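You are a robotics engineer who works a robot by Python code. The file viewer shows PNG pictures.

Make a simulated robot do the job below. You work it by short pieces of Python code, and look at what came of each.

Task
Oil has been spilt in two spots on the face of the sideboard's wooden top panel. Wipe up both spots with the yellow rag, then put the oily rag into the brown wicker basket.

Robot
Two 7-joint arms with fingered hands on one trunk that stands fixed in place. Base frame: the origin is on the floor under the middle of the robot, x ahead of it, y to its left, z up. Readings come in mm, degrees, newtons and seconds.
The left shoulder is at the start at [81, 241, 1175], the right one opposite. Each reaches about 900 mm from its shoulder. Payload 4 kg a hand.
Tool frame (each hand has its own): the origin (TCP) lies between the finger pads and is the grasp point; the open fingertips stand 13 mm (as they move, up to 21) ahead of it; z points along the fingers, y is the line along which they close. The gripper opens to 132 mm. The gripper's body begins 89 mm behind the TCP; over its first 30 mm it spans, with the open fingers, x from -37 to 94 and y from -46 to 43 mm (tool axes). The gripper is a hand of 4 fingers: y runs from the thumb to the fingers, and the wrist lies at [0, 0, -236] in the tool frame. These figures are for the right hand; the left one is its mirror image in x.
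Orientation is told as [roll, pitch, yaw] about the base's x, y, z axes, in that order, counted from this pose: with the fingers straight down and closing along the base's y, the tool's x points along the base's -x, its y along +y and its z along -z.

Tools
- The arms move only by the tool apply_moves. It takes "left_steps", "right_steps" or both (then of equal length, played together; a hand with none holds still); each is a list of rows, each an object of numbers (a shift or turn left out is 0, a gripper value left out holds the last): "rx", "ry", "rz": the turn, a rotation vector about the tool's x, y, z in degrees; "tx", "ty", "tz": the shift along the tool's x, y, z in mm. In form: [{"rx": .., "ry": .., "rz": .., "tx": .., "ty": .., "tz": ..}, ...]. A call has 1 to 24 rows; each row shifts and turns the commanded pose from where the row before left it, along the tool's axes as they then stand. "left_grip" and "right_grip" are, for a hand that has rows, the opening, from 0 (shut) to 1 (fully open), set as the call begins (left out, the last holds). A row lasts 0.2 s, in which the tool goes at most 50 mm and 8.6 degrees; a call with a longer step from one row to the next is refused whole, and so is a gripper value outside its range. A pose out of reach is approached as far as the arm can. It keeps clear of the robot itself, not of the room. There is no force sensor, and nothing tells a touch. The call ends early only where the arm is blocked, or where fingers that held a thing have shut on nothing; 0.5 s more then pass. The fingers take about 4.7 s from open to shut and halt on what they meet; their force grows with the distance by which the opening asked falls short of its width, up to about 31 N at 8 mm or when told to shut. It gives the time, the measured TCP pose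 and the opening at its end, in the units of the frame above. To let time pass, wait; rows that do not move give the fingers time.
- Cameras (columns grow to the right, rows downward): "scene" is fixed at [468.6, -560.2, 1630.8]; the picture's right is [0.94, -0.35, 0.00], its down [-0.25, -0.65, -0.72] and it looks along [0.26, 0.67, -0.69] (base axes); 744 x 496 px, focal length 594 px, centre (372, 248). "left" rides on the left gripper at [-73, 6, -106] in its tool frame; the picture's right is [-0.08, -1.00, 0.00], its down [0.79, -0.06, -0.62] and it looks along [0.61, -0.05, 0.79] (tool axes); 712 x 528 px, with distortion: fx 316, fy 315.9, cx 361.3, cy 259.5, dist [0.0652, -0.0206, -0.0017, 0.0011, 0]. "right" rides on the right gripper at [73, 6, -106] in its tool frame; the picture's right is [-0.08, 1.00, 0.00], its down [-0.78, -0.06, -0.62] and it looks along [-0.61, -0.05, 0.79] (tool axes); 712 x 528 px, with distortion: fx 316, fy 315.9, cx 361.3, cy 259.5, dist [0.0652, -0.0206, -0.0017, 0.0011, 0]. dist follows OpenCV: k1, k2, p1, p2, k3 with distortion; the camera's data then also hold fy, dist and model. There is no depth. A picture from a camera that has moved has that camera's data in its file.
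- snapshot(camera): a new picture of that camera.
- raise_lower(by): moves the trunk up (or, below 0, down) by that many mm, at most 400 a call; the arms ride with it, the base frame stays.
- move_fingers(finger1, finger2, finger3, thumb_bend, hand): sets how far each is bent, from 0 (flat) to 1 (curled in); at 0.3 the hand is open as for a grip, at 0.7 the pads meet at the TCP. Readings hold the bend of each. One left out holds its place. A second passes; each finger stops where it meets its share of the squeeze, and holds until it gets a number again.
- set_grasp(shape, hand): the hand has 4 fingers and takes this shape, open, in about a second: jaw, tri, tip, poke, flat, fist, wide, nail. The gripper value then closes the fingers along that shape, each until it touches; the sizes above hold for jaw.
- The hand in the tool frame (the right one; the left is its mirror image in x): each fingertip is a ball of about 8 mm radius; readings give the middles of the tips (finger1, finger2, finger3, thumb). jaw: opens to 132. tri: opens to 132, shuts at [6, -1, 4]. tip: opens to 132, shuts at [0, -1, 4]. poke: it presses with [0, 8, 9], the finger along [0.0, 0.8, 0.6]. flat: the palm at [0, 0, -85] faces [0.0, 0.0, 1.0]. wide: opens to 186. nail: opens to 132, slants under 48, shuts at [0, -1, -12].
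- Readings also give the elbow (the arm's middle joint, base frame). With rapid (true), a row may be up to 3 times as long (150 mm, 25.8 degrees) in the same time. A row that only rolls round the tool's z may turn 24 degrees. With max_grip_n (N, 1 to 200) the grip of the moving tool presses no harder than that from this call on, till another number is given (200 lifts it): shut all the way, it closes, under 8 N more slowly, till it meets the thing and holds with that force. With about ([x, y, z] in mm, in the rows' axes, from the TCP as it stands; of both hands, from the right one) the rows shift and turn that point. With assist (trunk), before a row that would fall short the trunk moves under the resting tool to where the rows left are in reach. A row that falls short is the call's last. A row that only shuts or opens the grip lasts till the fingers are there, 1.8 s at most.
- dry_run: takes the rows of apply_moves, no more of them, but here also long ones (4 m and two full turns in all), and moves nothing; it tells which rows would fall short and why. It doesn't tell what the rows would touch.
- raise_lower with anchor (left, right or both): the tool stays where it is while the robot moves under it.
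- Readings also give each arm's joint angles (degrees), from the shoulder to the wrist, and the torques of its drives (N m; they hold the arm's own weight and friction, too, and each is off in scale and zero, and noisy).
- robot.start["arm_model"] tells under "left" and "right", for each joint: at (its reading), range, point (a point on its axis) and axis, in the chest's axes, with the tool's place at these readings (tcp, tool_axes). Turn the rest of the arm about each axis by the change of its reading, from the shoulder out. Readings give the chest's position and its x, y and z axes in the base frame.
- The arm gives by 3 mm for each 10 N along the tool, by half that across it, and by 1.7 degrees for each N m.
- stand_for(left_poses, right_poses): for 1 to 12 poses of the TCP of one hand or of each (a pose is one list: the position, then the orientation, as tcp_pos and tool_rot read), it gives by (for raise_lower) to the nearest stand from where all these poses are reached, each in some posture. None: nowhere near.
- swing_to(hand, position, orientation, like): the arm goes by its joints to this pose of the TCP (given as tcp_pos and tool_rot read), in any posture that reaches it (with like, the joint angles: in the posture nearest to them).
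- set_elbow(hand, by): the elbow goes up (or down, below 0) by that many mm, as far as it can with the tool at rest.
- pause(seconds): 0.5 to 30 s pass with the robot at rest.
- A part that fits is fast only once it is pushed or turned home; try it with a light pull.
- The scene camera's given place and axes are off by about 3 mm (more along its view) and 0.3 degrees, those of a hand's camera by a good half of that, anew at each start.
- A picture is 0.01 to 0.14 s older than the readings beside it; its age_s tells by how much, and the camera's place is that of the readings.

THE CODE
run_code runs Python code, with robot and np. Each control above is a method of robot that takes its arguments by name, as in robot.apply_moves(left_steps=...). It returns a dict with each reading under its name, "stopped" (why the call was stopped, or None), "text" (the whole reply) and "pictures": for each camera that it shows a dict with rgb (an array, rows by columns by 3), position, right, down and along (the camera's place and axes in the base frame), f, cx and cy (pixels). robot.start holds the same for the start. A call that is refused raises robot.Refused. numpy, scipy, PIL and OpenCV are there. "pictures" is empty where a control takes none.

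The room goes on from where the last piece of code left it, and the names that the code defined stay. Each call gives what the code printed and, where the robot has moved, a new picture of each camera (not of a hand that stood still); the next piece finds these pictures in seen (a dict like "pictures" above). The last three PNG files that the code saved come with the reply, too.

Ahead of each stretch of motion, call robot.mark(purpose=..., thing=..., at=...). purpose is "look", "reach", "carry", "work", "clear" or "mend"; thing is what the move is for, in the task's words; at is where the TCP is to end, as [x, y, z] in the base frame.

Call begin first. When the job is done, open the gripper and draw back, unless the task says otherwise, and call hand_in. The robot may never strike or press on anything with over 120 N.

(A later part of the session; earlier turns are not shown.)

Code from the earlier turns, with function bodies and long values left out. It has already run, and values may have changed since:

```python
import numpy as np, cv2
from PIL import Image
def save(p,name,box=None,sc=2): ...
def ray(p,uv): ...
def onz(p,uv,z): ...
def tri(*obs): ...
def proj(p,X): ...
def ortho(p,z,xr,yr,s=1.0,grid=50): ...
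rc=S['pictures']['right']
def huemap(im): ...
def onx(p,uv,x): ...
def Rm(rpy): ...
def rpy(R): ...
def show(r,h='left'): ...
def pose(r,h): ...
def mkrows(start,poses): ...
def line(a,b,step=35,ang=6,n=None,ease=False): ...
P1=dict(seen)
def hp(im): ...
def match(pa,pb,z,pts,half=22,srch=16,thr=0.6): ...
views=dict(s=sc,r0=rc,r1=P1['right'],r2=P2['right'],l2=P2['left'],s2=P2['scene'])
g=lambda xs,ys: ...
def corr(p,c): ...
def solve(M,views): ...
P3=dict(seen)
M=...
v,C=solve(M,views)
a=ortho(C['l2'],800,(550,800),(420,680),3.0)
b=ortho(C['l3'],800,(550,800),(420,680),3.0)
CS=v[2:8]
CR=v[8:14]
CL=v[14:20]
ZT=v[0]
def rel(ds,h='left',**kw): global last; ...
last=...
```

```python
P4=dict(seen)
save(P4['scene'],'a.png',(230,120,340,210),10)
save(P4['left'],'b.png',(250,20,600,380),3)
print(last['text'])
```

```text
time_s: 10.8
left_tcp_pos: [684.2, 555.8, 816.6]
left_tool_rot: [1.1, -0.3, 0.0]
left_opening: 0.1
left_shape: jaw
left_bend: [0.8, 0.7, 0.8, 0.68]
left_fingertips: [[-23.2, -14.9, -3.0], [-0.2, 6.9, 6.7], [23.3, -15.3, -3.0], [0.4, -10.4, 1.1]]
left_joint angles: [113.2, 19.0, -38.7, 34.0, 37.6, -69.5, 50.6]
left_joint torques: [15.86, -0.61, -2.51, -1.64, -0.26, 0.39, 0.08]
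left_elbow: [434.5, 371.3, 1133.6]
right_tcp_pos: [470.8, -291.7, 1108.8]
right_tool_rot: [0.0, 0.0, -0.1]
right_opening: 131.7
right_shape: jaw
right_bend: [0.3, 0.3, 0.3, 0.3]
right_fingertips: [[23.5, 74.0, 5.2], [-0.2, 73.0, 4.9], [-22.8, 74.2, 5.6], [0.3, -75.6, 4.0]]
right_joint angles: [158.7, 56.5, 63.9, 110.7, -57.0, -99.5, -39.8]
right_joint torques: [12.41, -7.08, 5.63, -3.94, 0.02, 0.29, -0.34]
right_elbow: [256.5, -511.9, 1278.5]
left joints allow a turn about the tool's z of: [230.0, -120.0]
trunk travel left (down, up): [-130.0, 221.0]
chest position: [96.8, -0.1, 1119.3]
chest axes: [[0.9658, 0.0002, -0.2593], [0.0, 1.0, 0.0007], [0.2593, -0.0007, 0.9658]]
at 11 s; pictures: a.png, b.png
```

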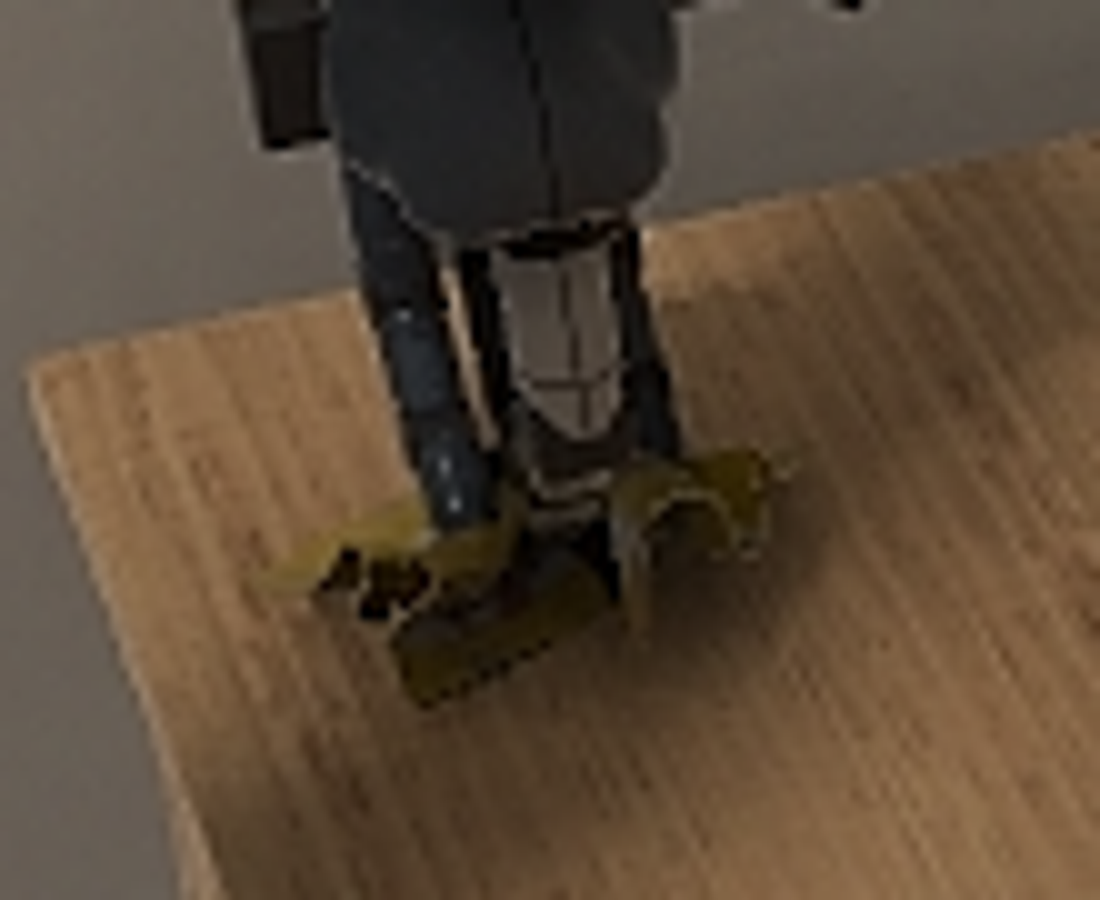

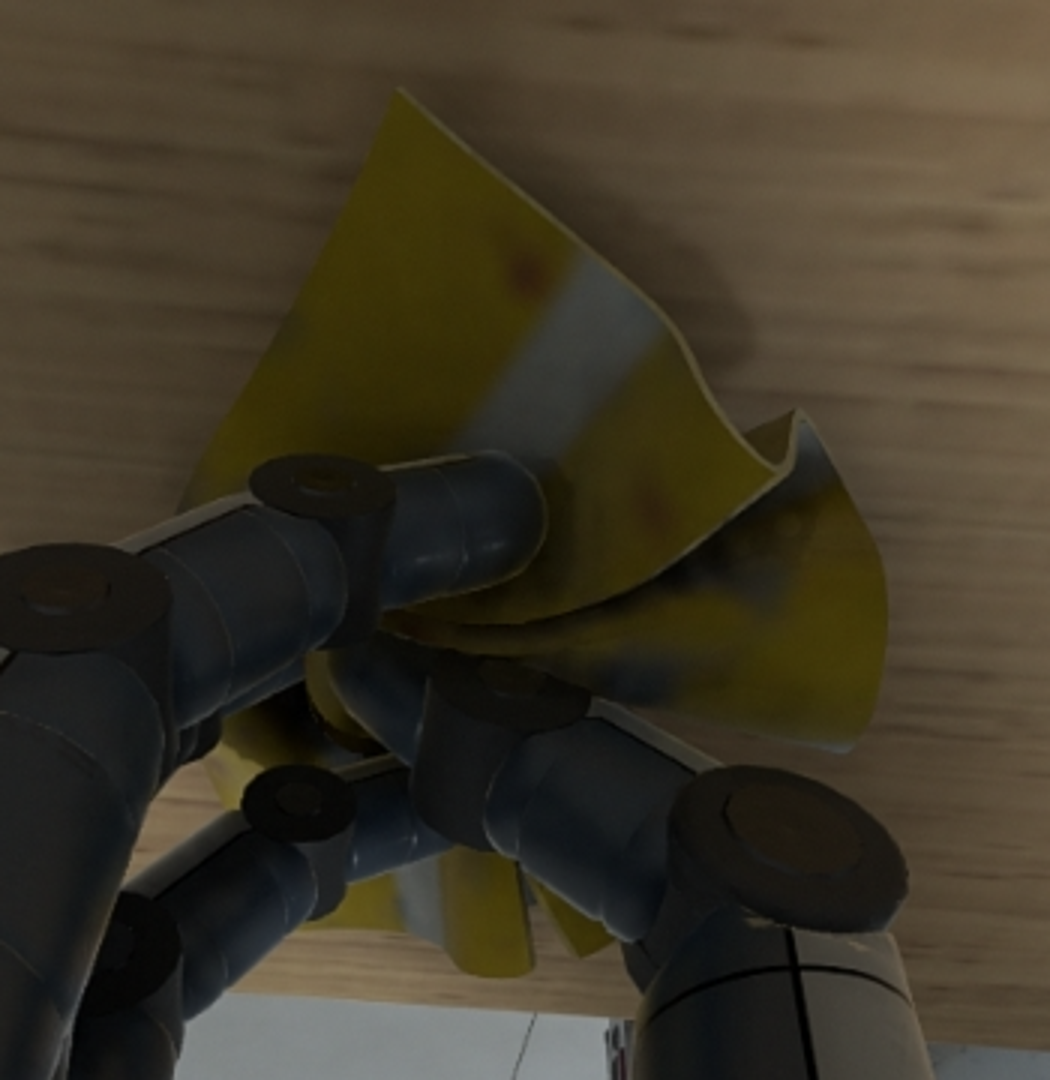

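```python
robot.mark(purpose='carry',thing='yellow rag',at=[669,285,832])
p,R=pose(last,'left')
pts=[(684,555,828),(683,548,846),(681,525,862),(679,490,870),(677,450,872),(675,410,872),(673,370,868),(671,332,860),(670,302,849),(670,285,838)]
rows=mkrows((p,R),[(q,R) for q in pts])
d=robot.dry_run(left_steps=rows)['text'];print(d)
if 'every row is in reach' in d:
    last=robot.apply_moves(left_steps=rows);show(last);print(last['left_fingertips'],last['chest position'])
```

```text
every row is in reach
left fingertips at the last pose, as now bent (base frame): [[693.0, 270.0, 837.0], [670.0, 293.0, 827.0], [647.0, 270.0, 837.0], [670.0, 278.0, 834.0]]
None
  13.8
  ('tcp_pos', [666.8, 285.8, 834.9])
  ('tool_rot', [1.1, -0.2, 0.1])
  ('opening', 0.1)
  ('joint angles', [133.3, -13.9, -27.0, 77.6, 38.6, -51.2, 61.9])
  ('joint torques', [19.41, 0.6, -3.72, -3.61, 0.15, -0.04, 0.02])
  ('elbow', [427.0, 173.4, 1244.6])
[[-23.2, -14.9, -3.0], [0.1, 11.4, 8.3], [23.3, -15.3, -3.0], [0.3, -0.7, -2.5]] [98.0, -0.4, 1119.9]
at 14 s; pictures: scene, left
```

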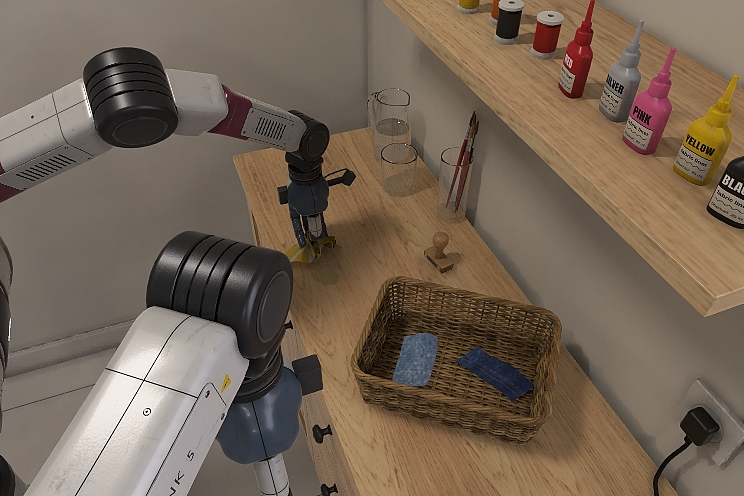

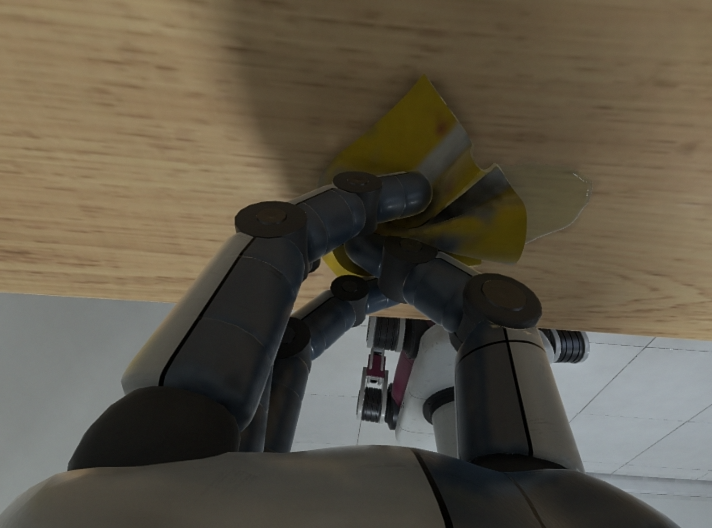

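```python
P5=dict(seen)
def avg(cam,n=6):
    ps=[robot.snapshot(camera=cam)['pictures'][cam] for i in range(n)]
    q=dict(ps[-1]);q['rgb']=np.mean([np.asarray(p['rgb'],float) for p in ps],0).round();return corr(q,dict(scene=CS,right=CR,left=CL)[cam])
s5=avg('scene');r5=avg('right');l5=avg('left')
a=ortho(s5,ZT,(560,1020),(-350,700),1.45,0)
Image.fromarray(np.vstack([a,huemap(a)])).save('a.png')
a=ortho(r5,ZT,(560,1020),(-760,290),1.45,0)
Image.fromarray(np.vstack([a,huemap(a)])).save('b.png')
Image.fromarray(ortho(l5,ZT,(560,780),(80,500),3.5)).save('c.png')
```

```text
at 14 s; pictures: a.png, b.png, c.png
```

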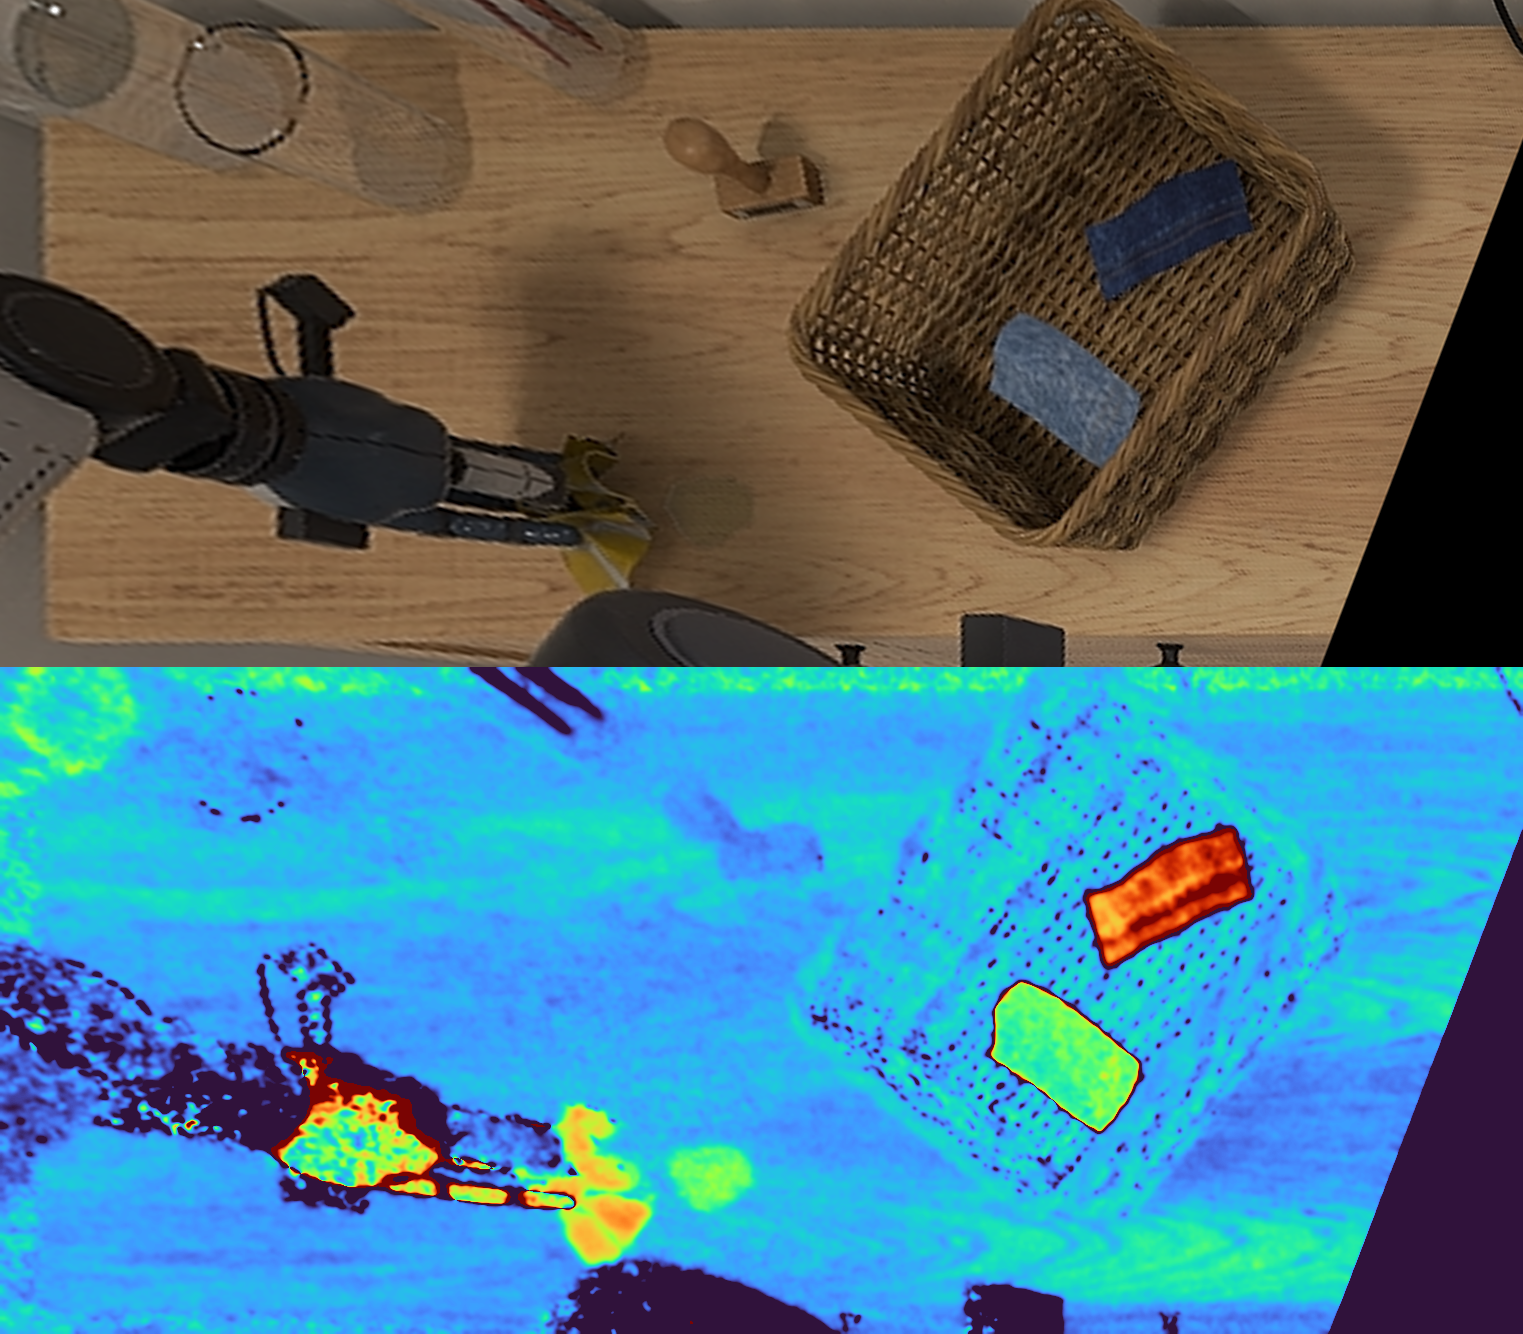

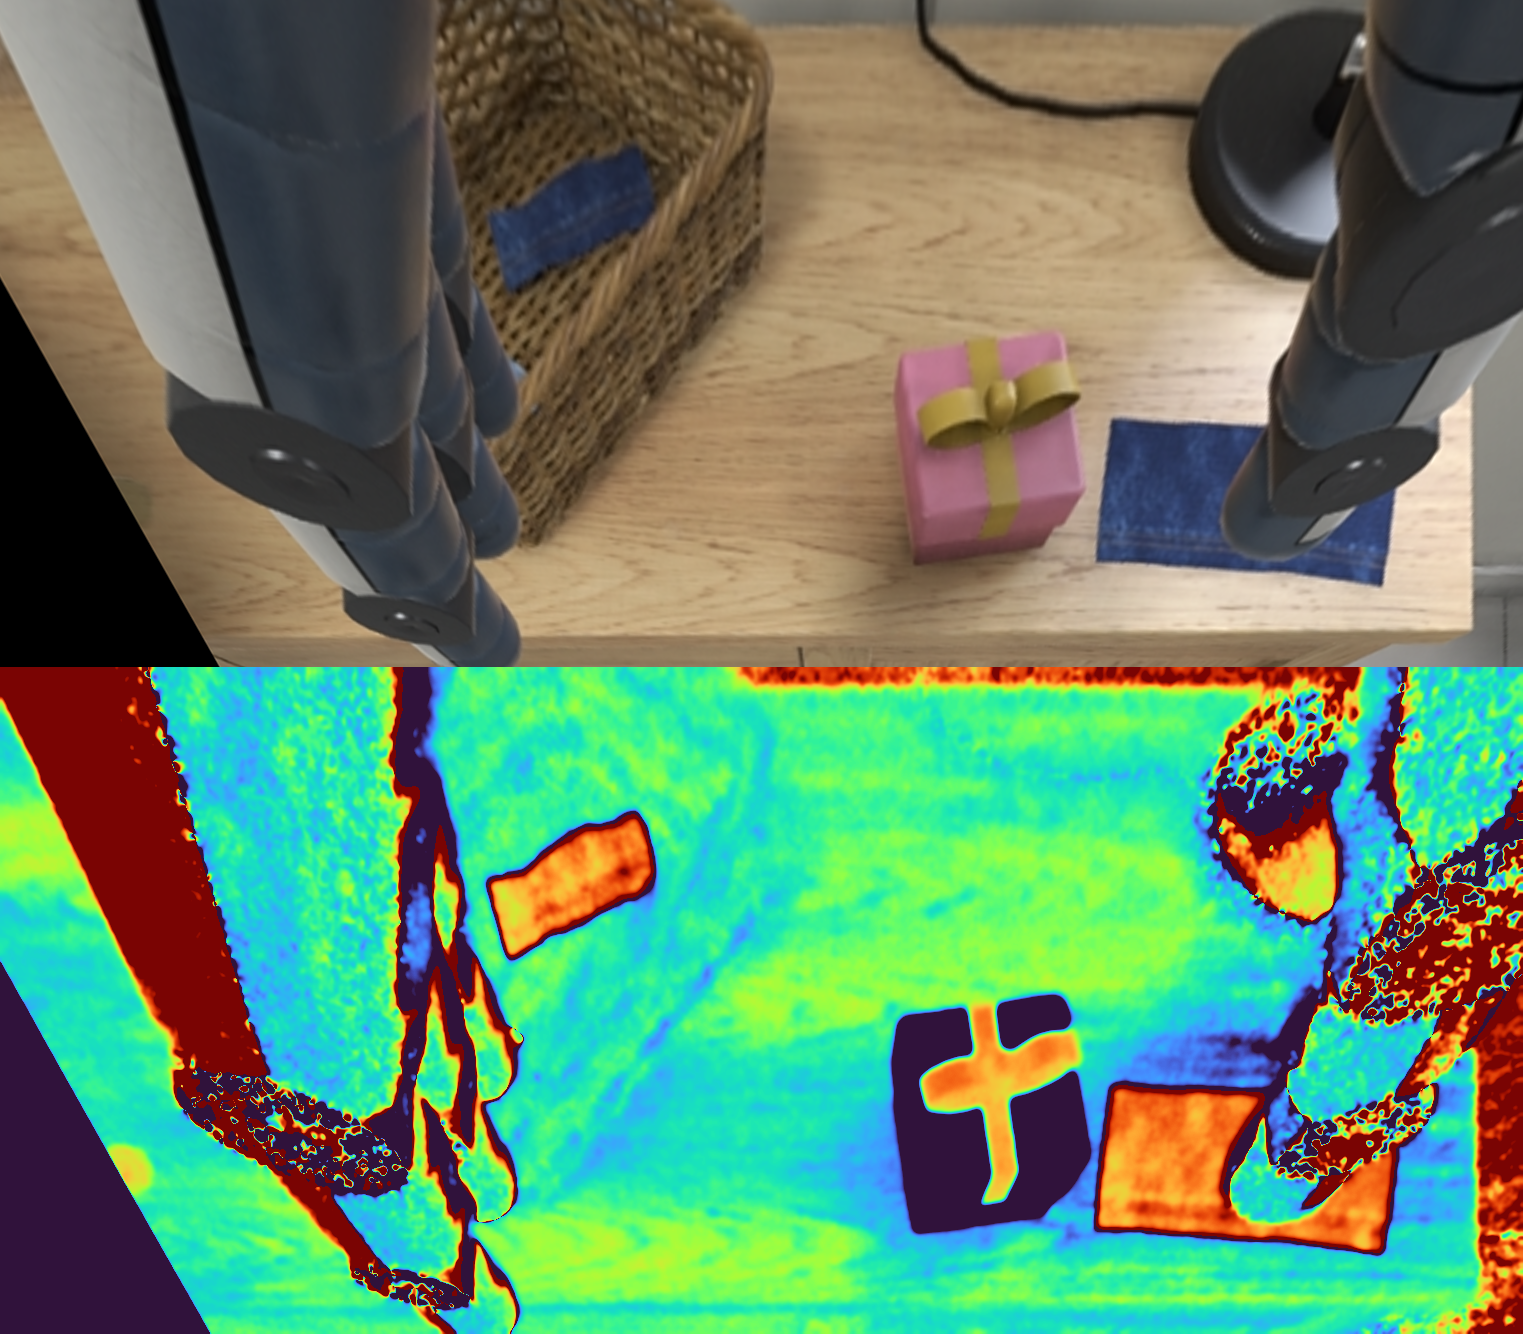

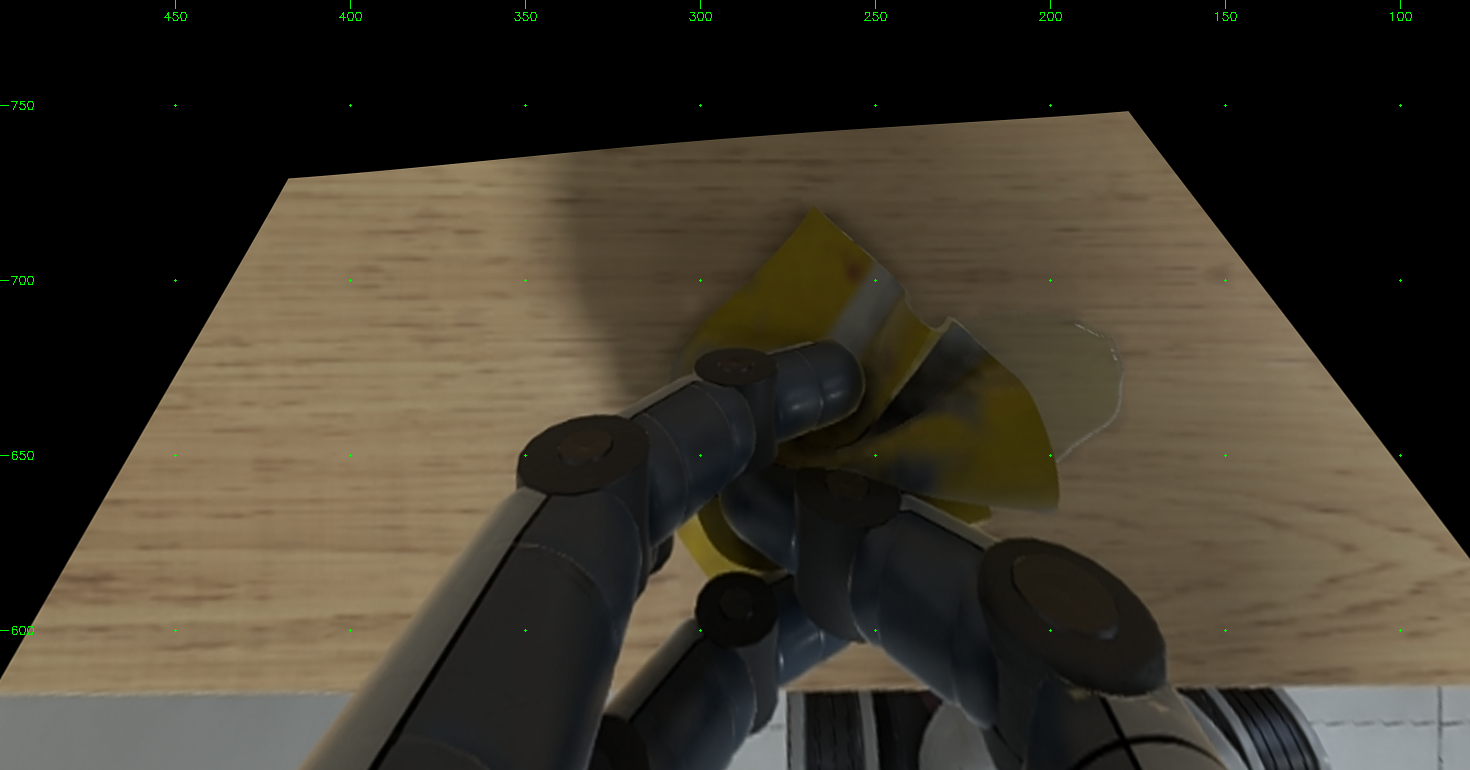

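```python
robot.mark(purpose='work',thing='oil spot',at=[668,150,812])
st=pose(last,'left');RW=Rm([9,0,0])
ps=[((667,280,825),Rm([5,0,0])),((668,274,817),Rm([8,0,0])),((668,268,813),RW),((668,260,812.5),RW)]
ps+=line(ps[-1],((668,150,812.5),RW),step=12)
rows=mkrows(st,ps)
d=robot.dry_run(left_steps=rows)['text'];print(d)
if 'every row is in reach' in d:
    last=robot.apply_moves(left_steps=rows);show(last);print(last['left_fingertips'],last['chest position']);cmdL=ps[-1]
```

```text
every row is in reach
left fingertips at the last pose, as now bent (base frame): [[694.0, 134.0, 813.0], [671.0, 161.0, 805.0], [648.0, 134.0, 813.0], [671.0, 148.0, 814.0]]
None
  18.0
  ('tcp_pos', [672.0, 151.4, 816.8])
  ('tool_rot', [9.6, -0.5, -0.2])
  ('opening', 0.1)
  ('joint angles', [132.8, -9.5, 9.4, 71.0, -17.7, -49.6, 114.4])
  ('joint torques', [13.86, -0.24, 3.16, -1.32, 1.24, 0.73, 0.06])
  ('elbow', [431.6, 177.2, 1244.3])
[[-23.2, -14.9, -3.0], [0.2, 16.8, 9.8], [23.3, -15.3, -3.0], [-0.4, 3.7, -2.3]] [96.5, -0.1, 1118.9]
at 18 s; pictures: scene, left
```

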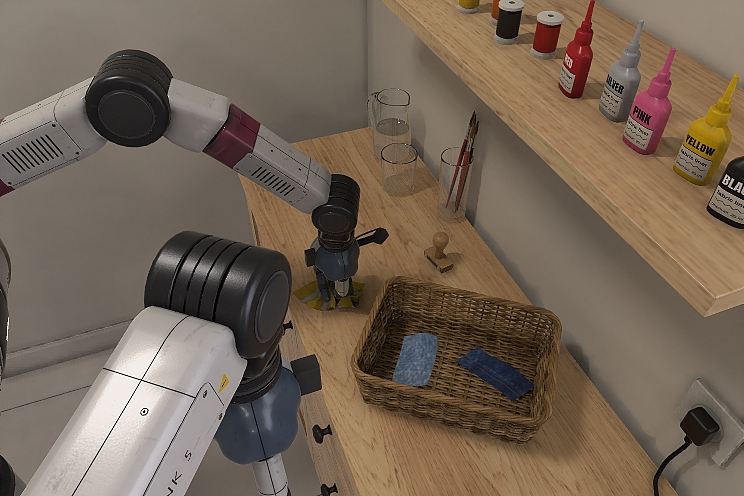

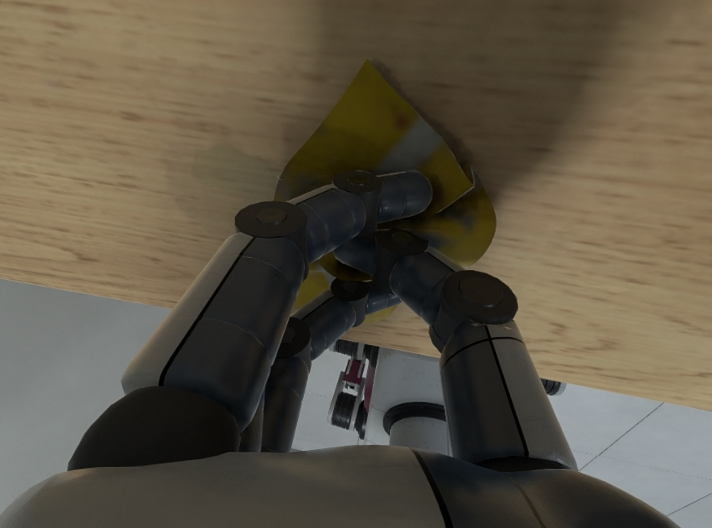

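```python
P6=dict(seen)
def go(ps,h='left',start=None,**kw):
    global last,cmdL,cmdR
    st=start if start is not None else (cmdL if h=='left' else cmdR)
    rows=mkrows(st,ps)
    d=robot.dry_run(**{h+'_steps':rows})['text']
    if 'every row is in reach' not in d: print(d);return False
    last=robot.apply_moves(**{h+'_steps':rows},**kw);show(last,h);print(last[h+'_fingertips'],last['chest position'])
    e=(np.array(ps[-1][0],float),ps[-1][1])
    if h=='left': cmdL=e
    else: cmdR=e
    return last['stopped'] is None
def path(st,pts,R=None,step=15):
    ps=[];c=st
    for q in pts:
        ps+=line(c,(q,st[1] if R is None else R),step=step);c=ps[-1]
    return ps
robot.mark(purpose='work',thing='oil spot',at=[661,145,813])
go(path(cmdL,[(675,165,813),(675,250,813),(661,250,813),(661,145,813)],step=15))
l7=avg('left')
a=ortho(corr(P6['left'],CL),ZT,(600,760),(100,300),3.5);b=ortho(l7,ZT,(600,760),(100,300),3.5)
a=np.hstack([a,b]);Image.fromarray(np.vstack([a,huemap(a)])).save('c.png')
```

```text
None
  21.7
  ('tcp_pos', [663.6, 146.0, 816.4])
  ('tool_rot', [9.6, -0.1, -0.3])
  ('opening', 0.1)
  ('joint angles', [134.1, -10.7, 8.9, 73.1, -16.0, -48.5, 114.4])
  ('joint torques', [15.04, 0.05, 2.5, -2.55, 0.97, 0.56, 0.07])
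  ('elbow', [425.5, 170.2, 1247.8])
[[-23.2, -14.9, -3.0], [-0.5, 17.1, 11.2], [23.3, -15.3, -3.0], [-0.2, 5.6, -2.0]] [97.0, -0.1, 1118.4]
at 22 s; pictures: scene, left, c.png
```

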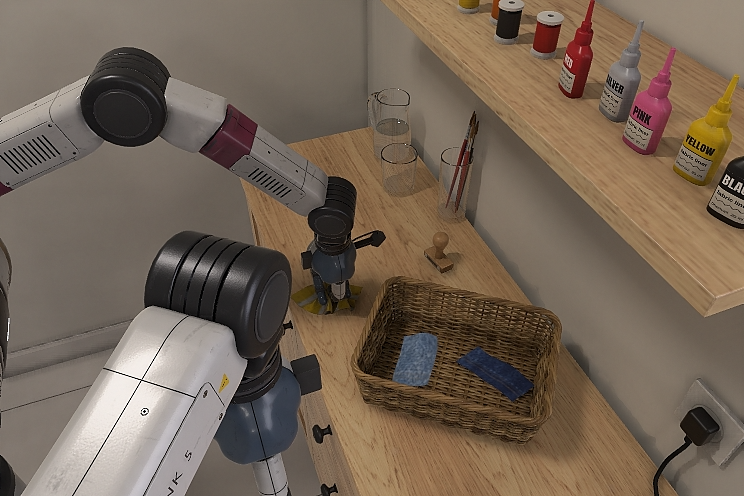

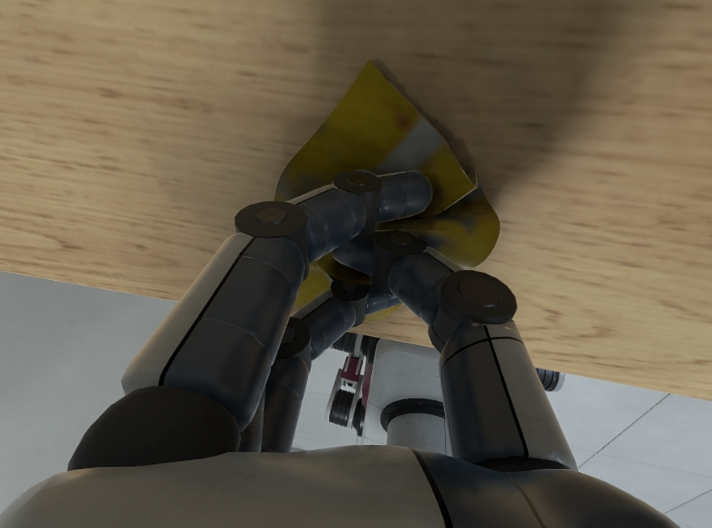

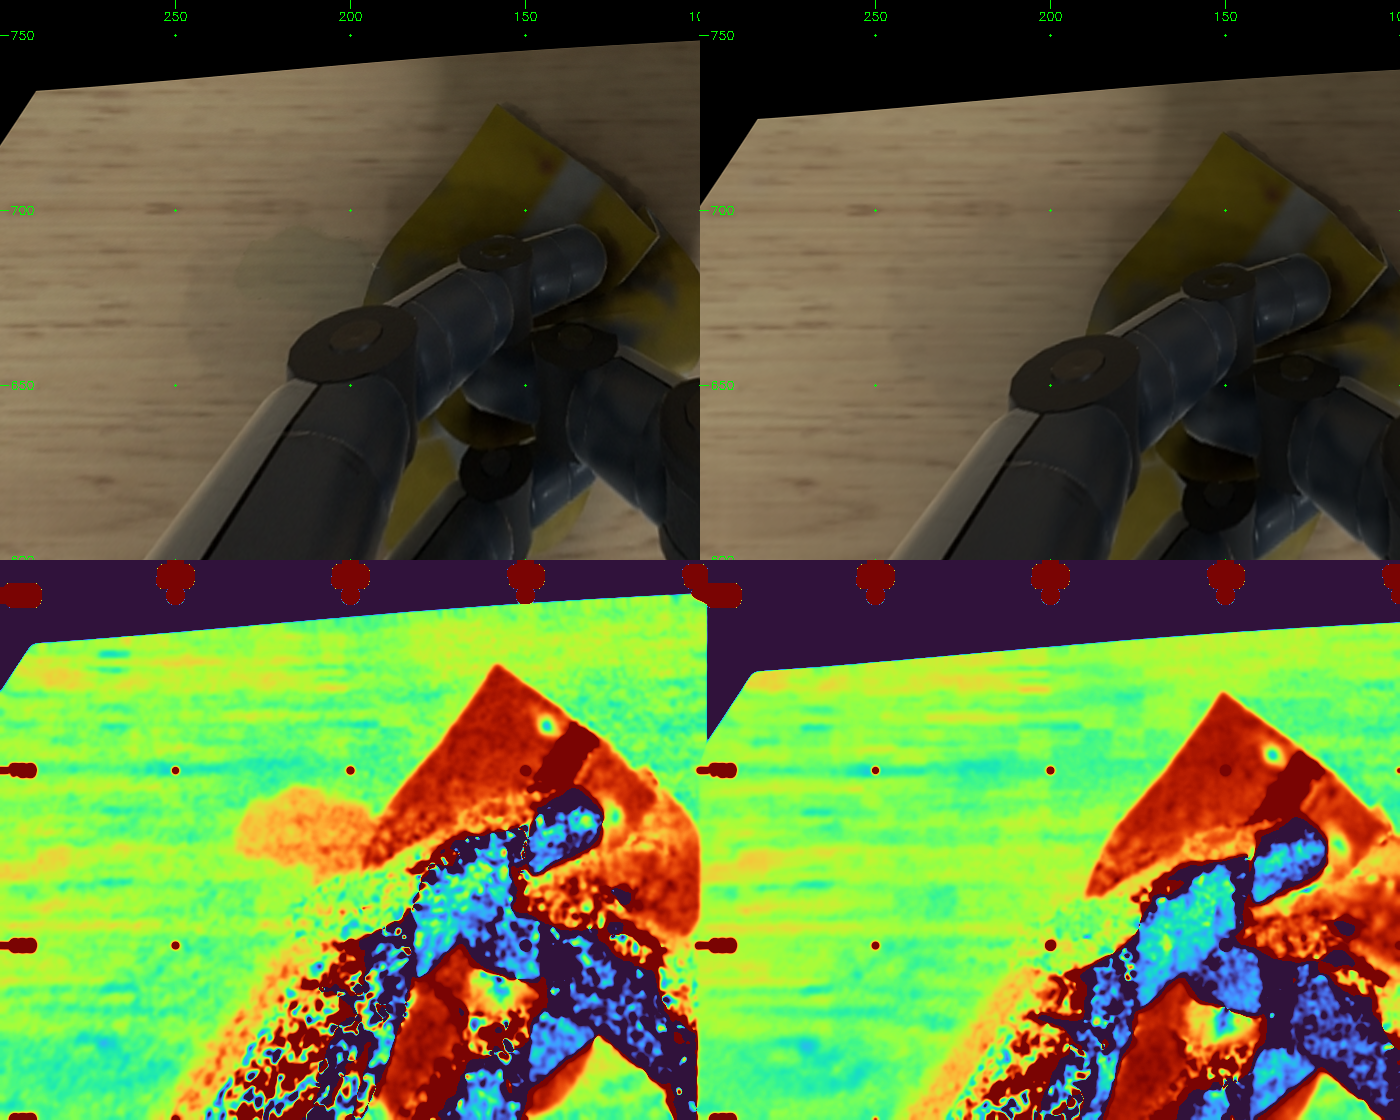

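```python
s7=avg('scene',10)
def crop(p,box,s): 
    im=np.asarray(p['rgb']).astype(np.uint8)[box[1]:box[3],box[0]:box[2]]
    return cv2.resize(im,None,fx=s,fy=s,interpolation=cv2.INTER_CUBIC)
def hm2(im,sg,lo,hi):
    f=cv2.GaussianBlur(im.astype(np.float32),(0,0),sg)+1
    v=(f[...,1]-f[...,2])/(f[...,0]-f[...,2]+1e-3)
    return cv2.applyColorMap((np.clip((v-lo)/(hi-lo),0,1)*255).astype(np.uint8),cv2.COLORMAP_TURBO)[...,::-1]
a=crop(s5,(340,260,580,450),4);a=np.clip(a*1.5,0,255).astype(np.uint8)
Image.fromarray(np.hstack([a,hm2(a,10,0.46,0.60)])).save('a.png')
a=crop(rc,(220,180,440,375),4)
Image.fromarray(np.hstack([a,hm2(a,8,0.5,0.66)])).save('b.png')
a=crop(P1['right'],(210,200,440,400),4)
Image.fromarray(np.hstack([a,hm2(a,8,0.5,0.66)])).save('c.png')
```

```text
at 22 s; pictures: a.png, b.png, c.png
```

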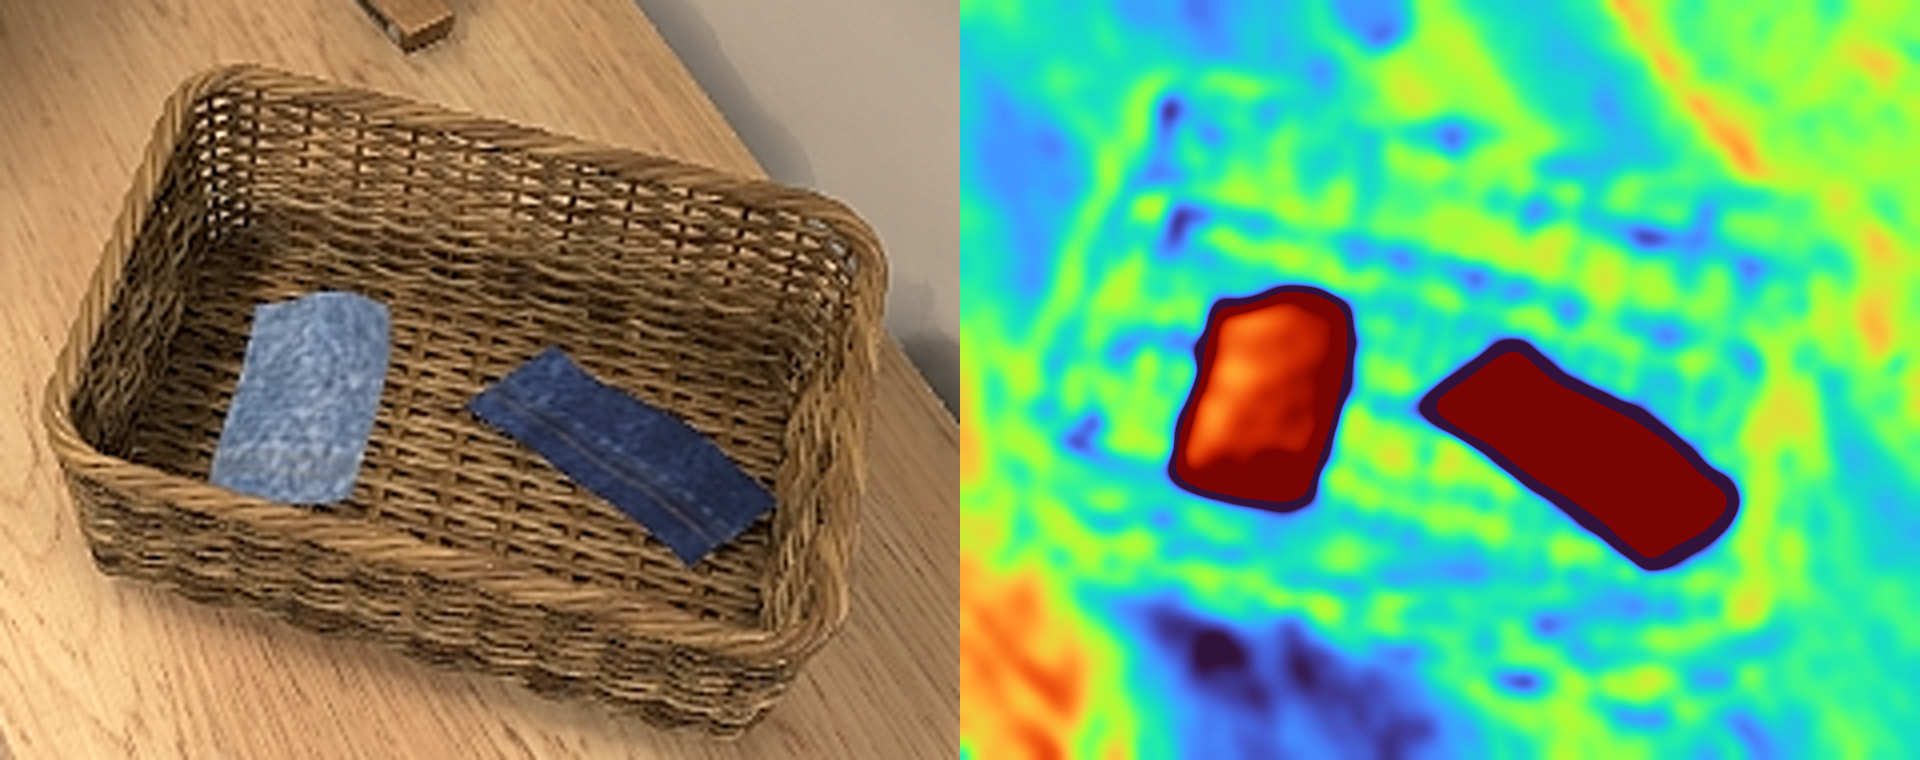

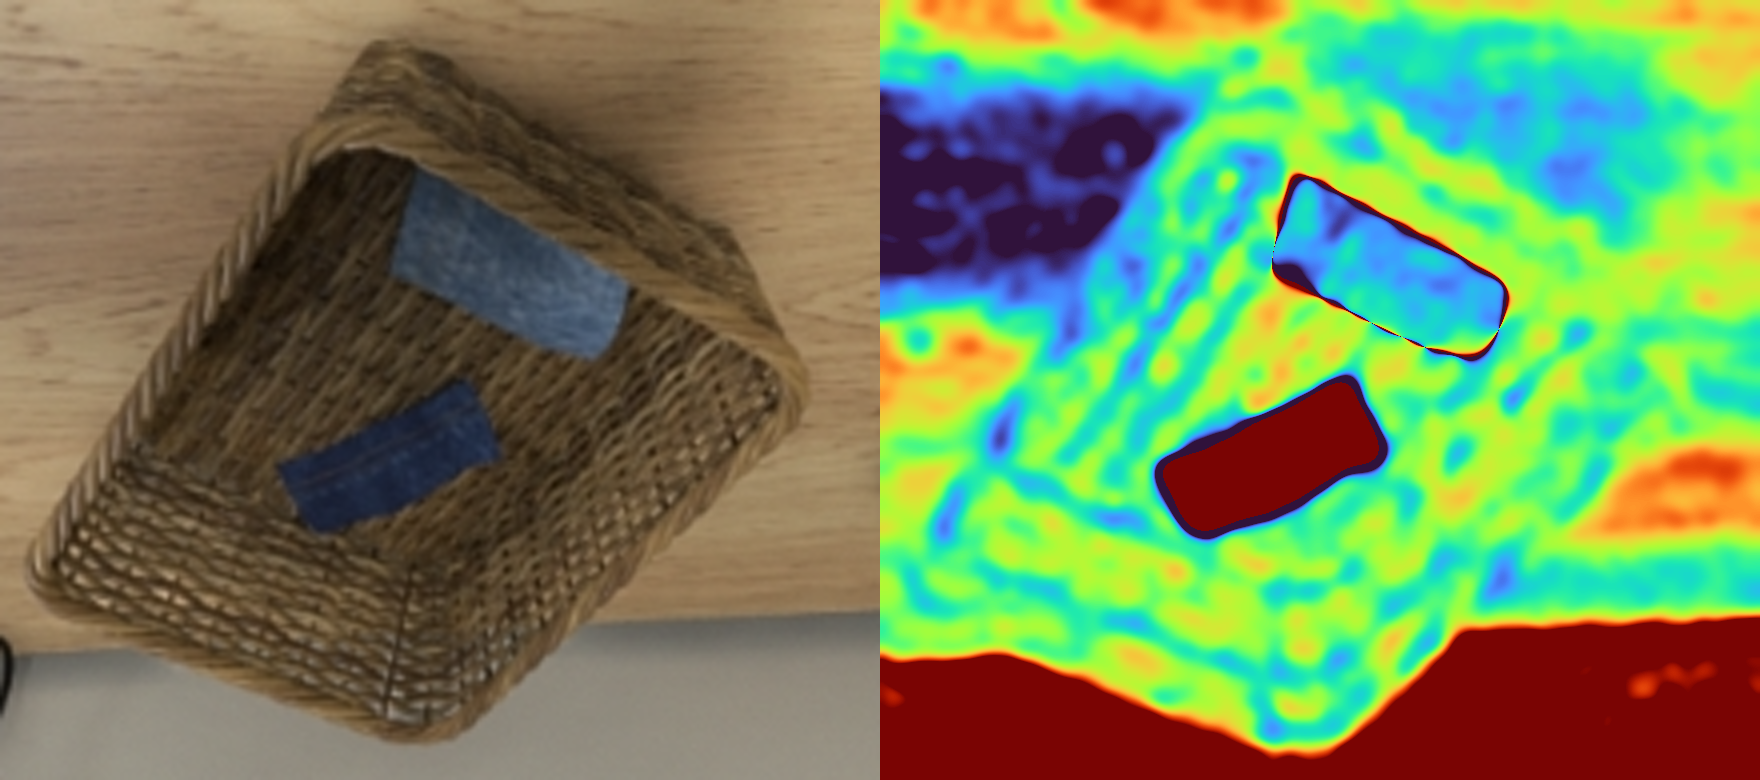

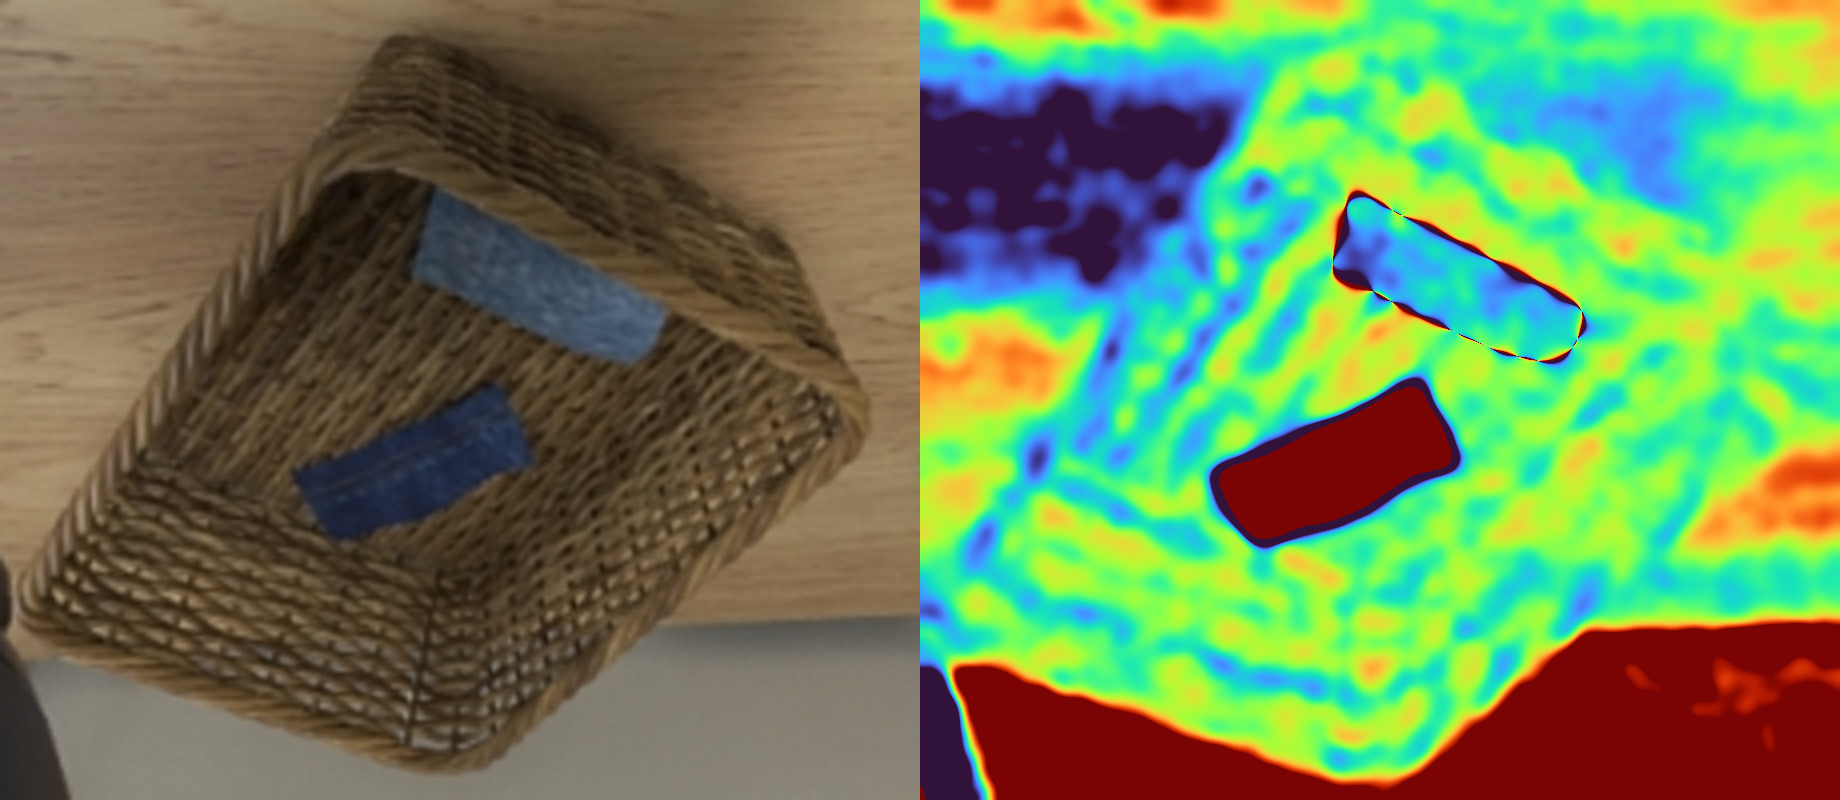

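```python
robot.mark(purpose='look',thing='second oil spot',at=[735,165,975])
ps=[((662,146,828),RW),((665,148,850),Rm([8,-4,-2]))]
ps+=line(ps[-1],((735,165,975),Rm([0,-42,-25])),step=30,ang=6.5)
go(ps)
s8=avg('scene');l8=avg('left')
a=ortho(l8,ZT,(560,1020),(-200,400),1.6);b=ortho(s8,ZT,(560,1020),(50,400),1.6)
a=np.hstack([a,b]);Image.fromarray(np.vstack([a,huemap(a)])).save('c.png')
```

```text
None
  24.9
  ('tcp_pos', [740.8, 162.5, 976.5])
  ('tool_rot', [-0.5, -42.1, -24.9])
  ('opening', 0.1)
  ('joint angles', [153.3, 15.9, 17.4, 97.5, -30.6, -6.4, 89.1])
  ('joint torques', [16.73, -1.25, 3.47, -4.47, 0.05, 0.78, 0.02])
  ('elbow', [358.5, 329.4, 1341.2])
[[-23.2, -14.9, -3.0], [0.7, 15.6, 10.4], [23.3, -15.3, -3.0], [0.4, 3.9, -1.9]] [98.0, -0.7, 1118.7]
at 25 s; pictures: scene, left, c.png
```

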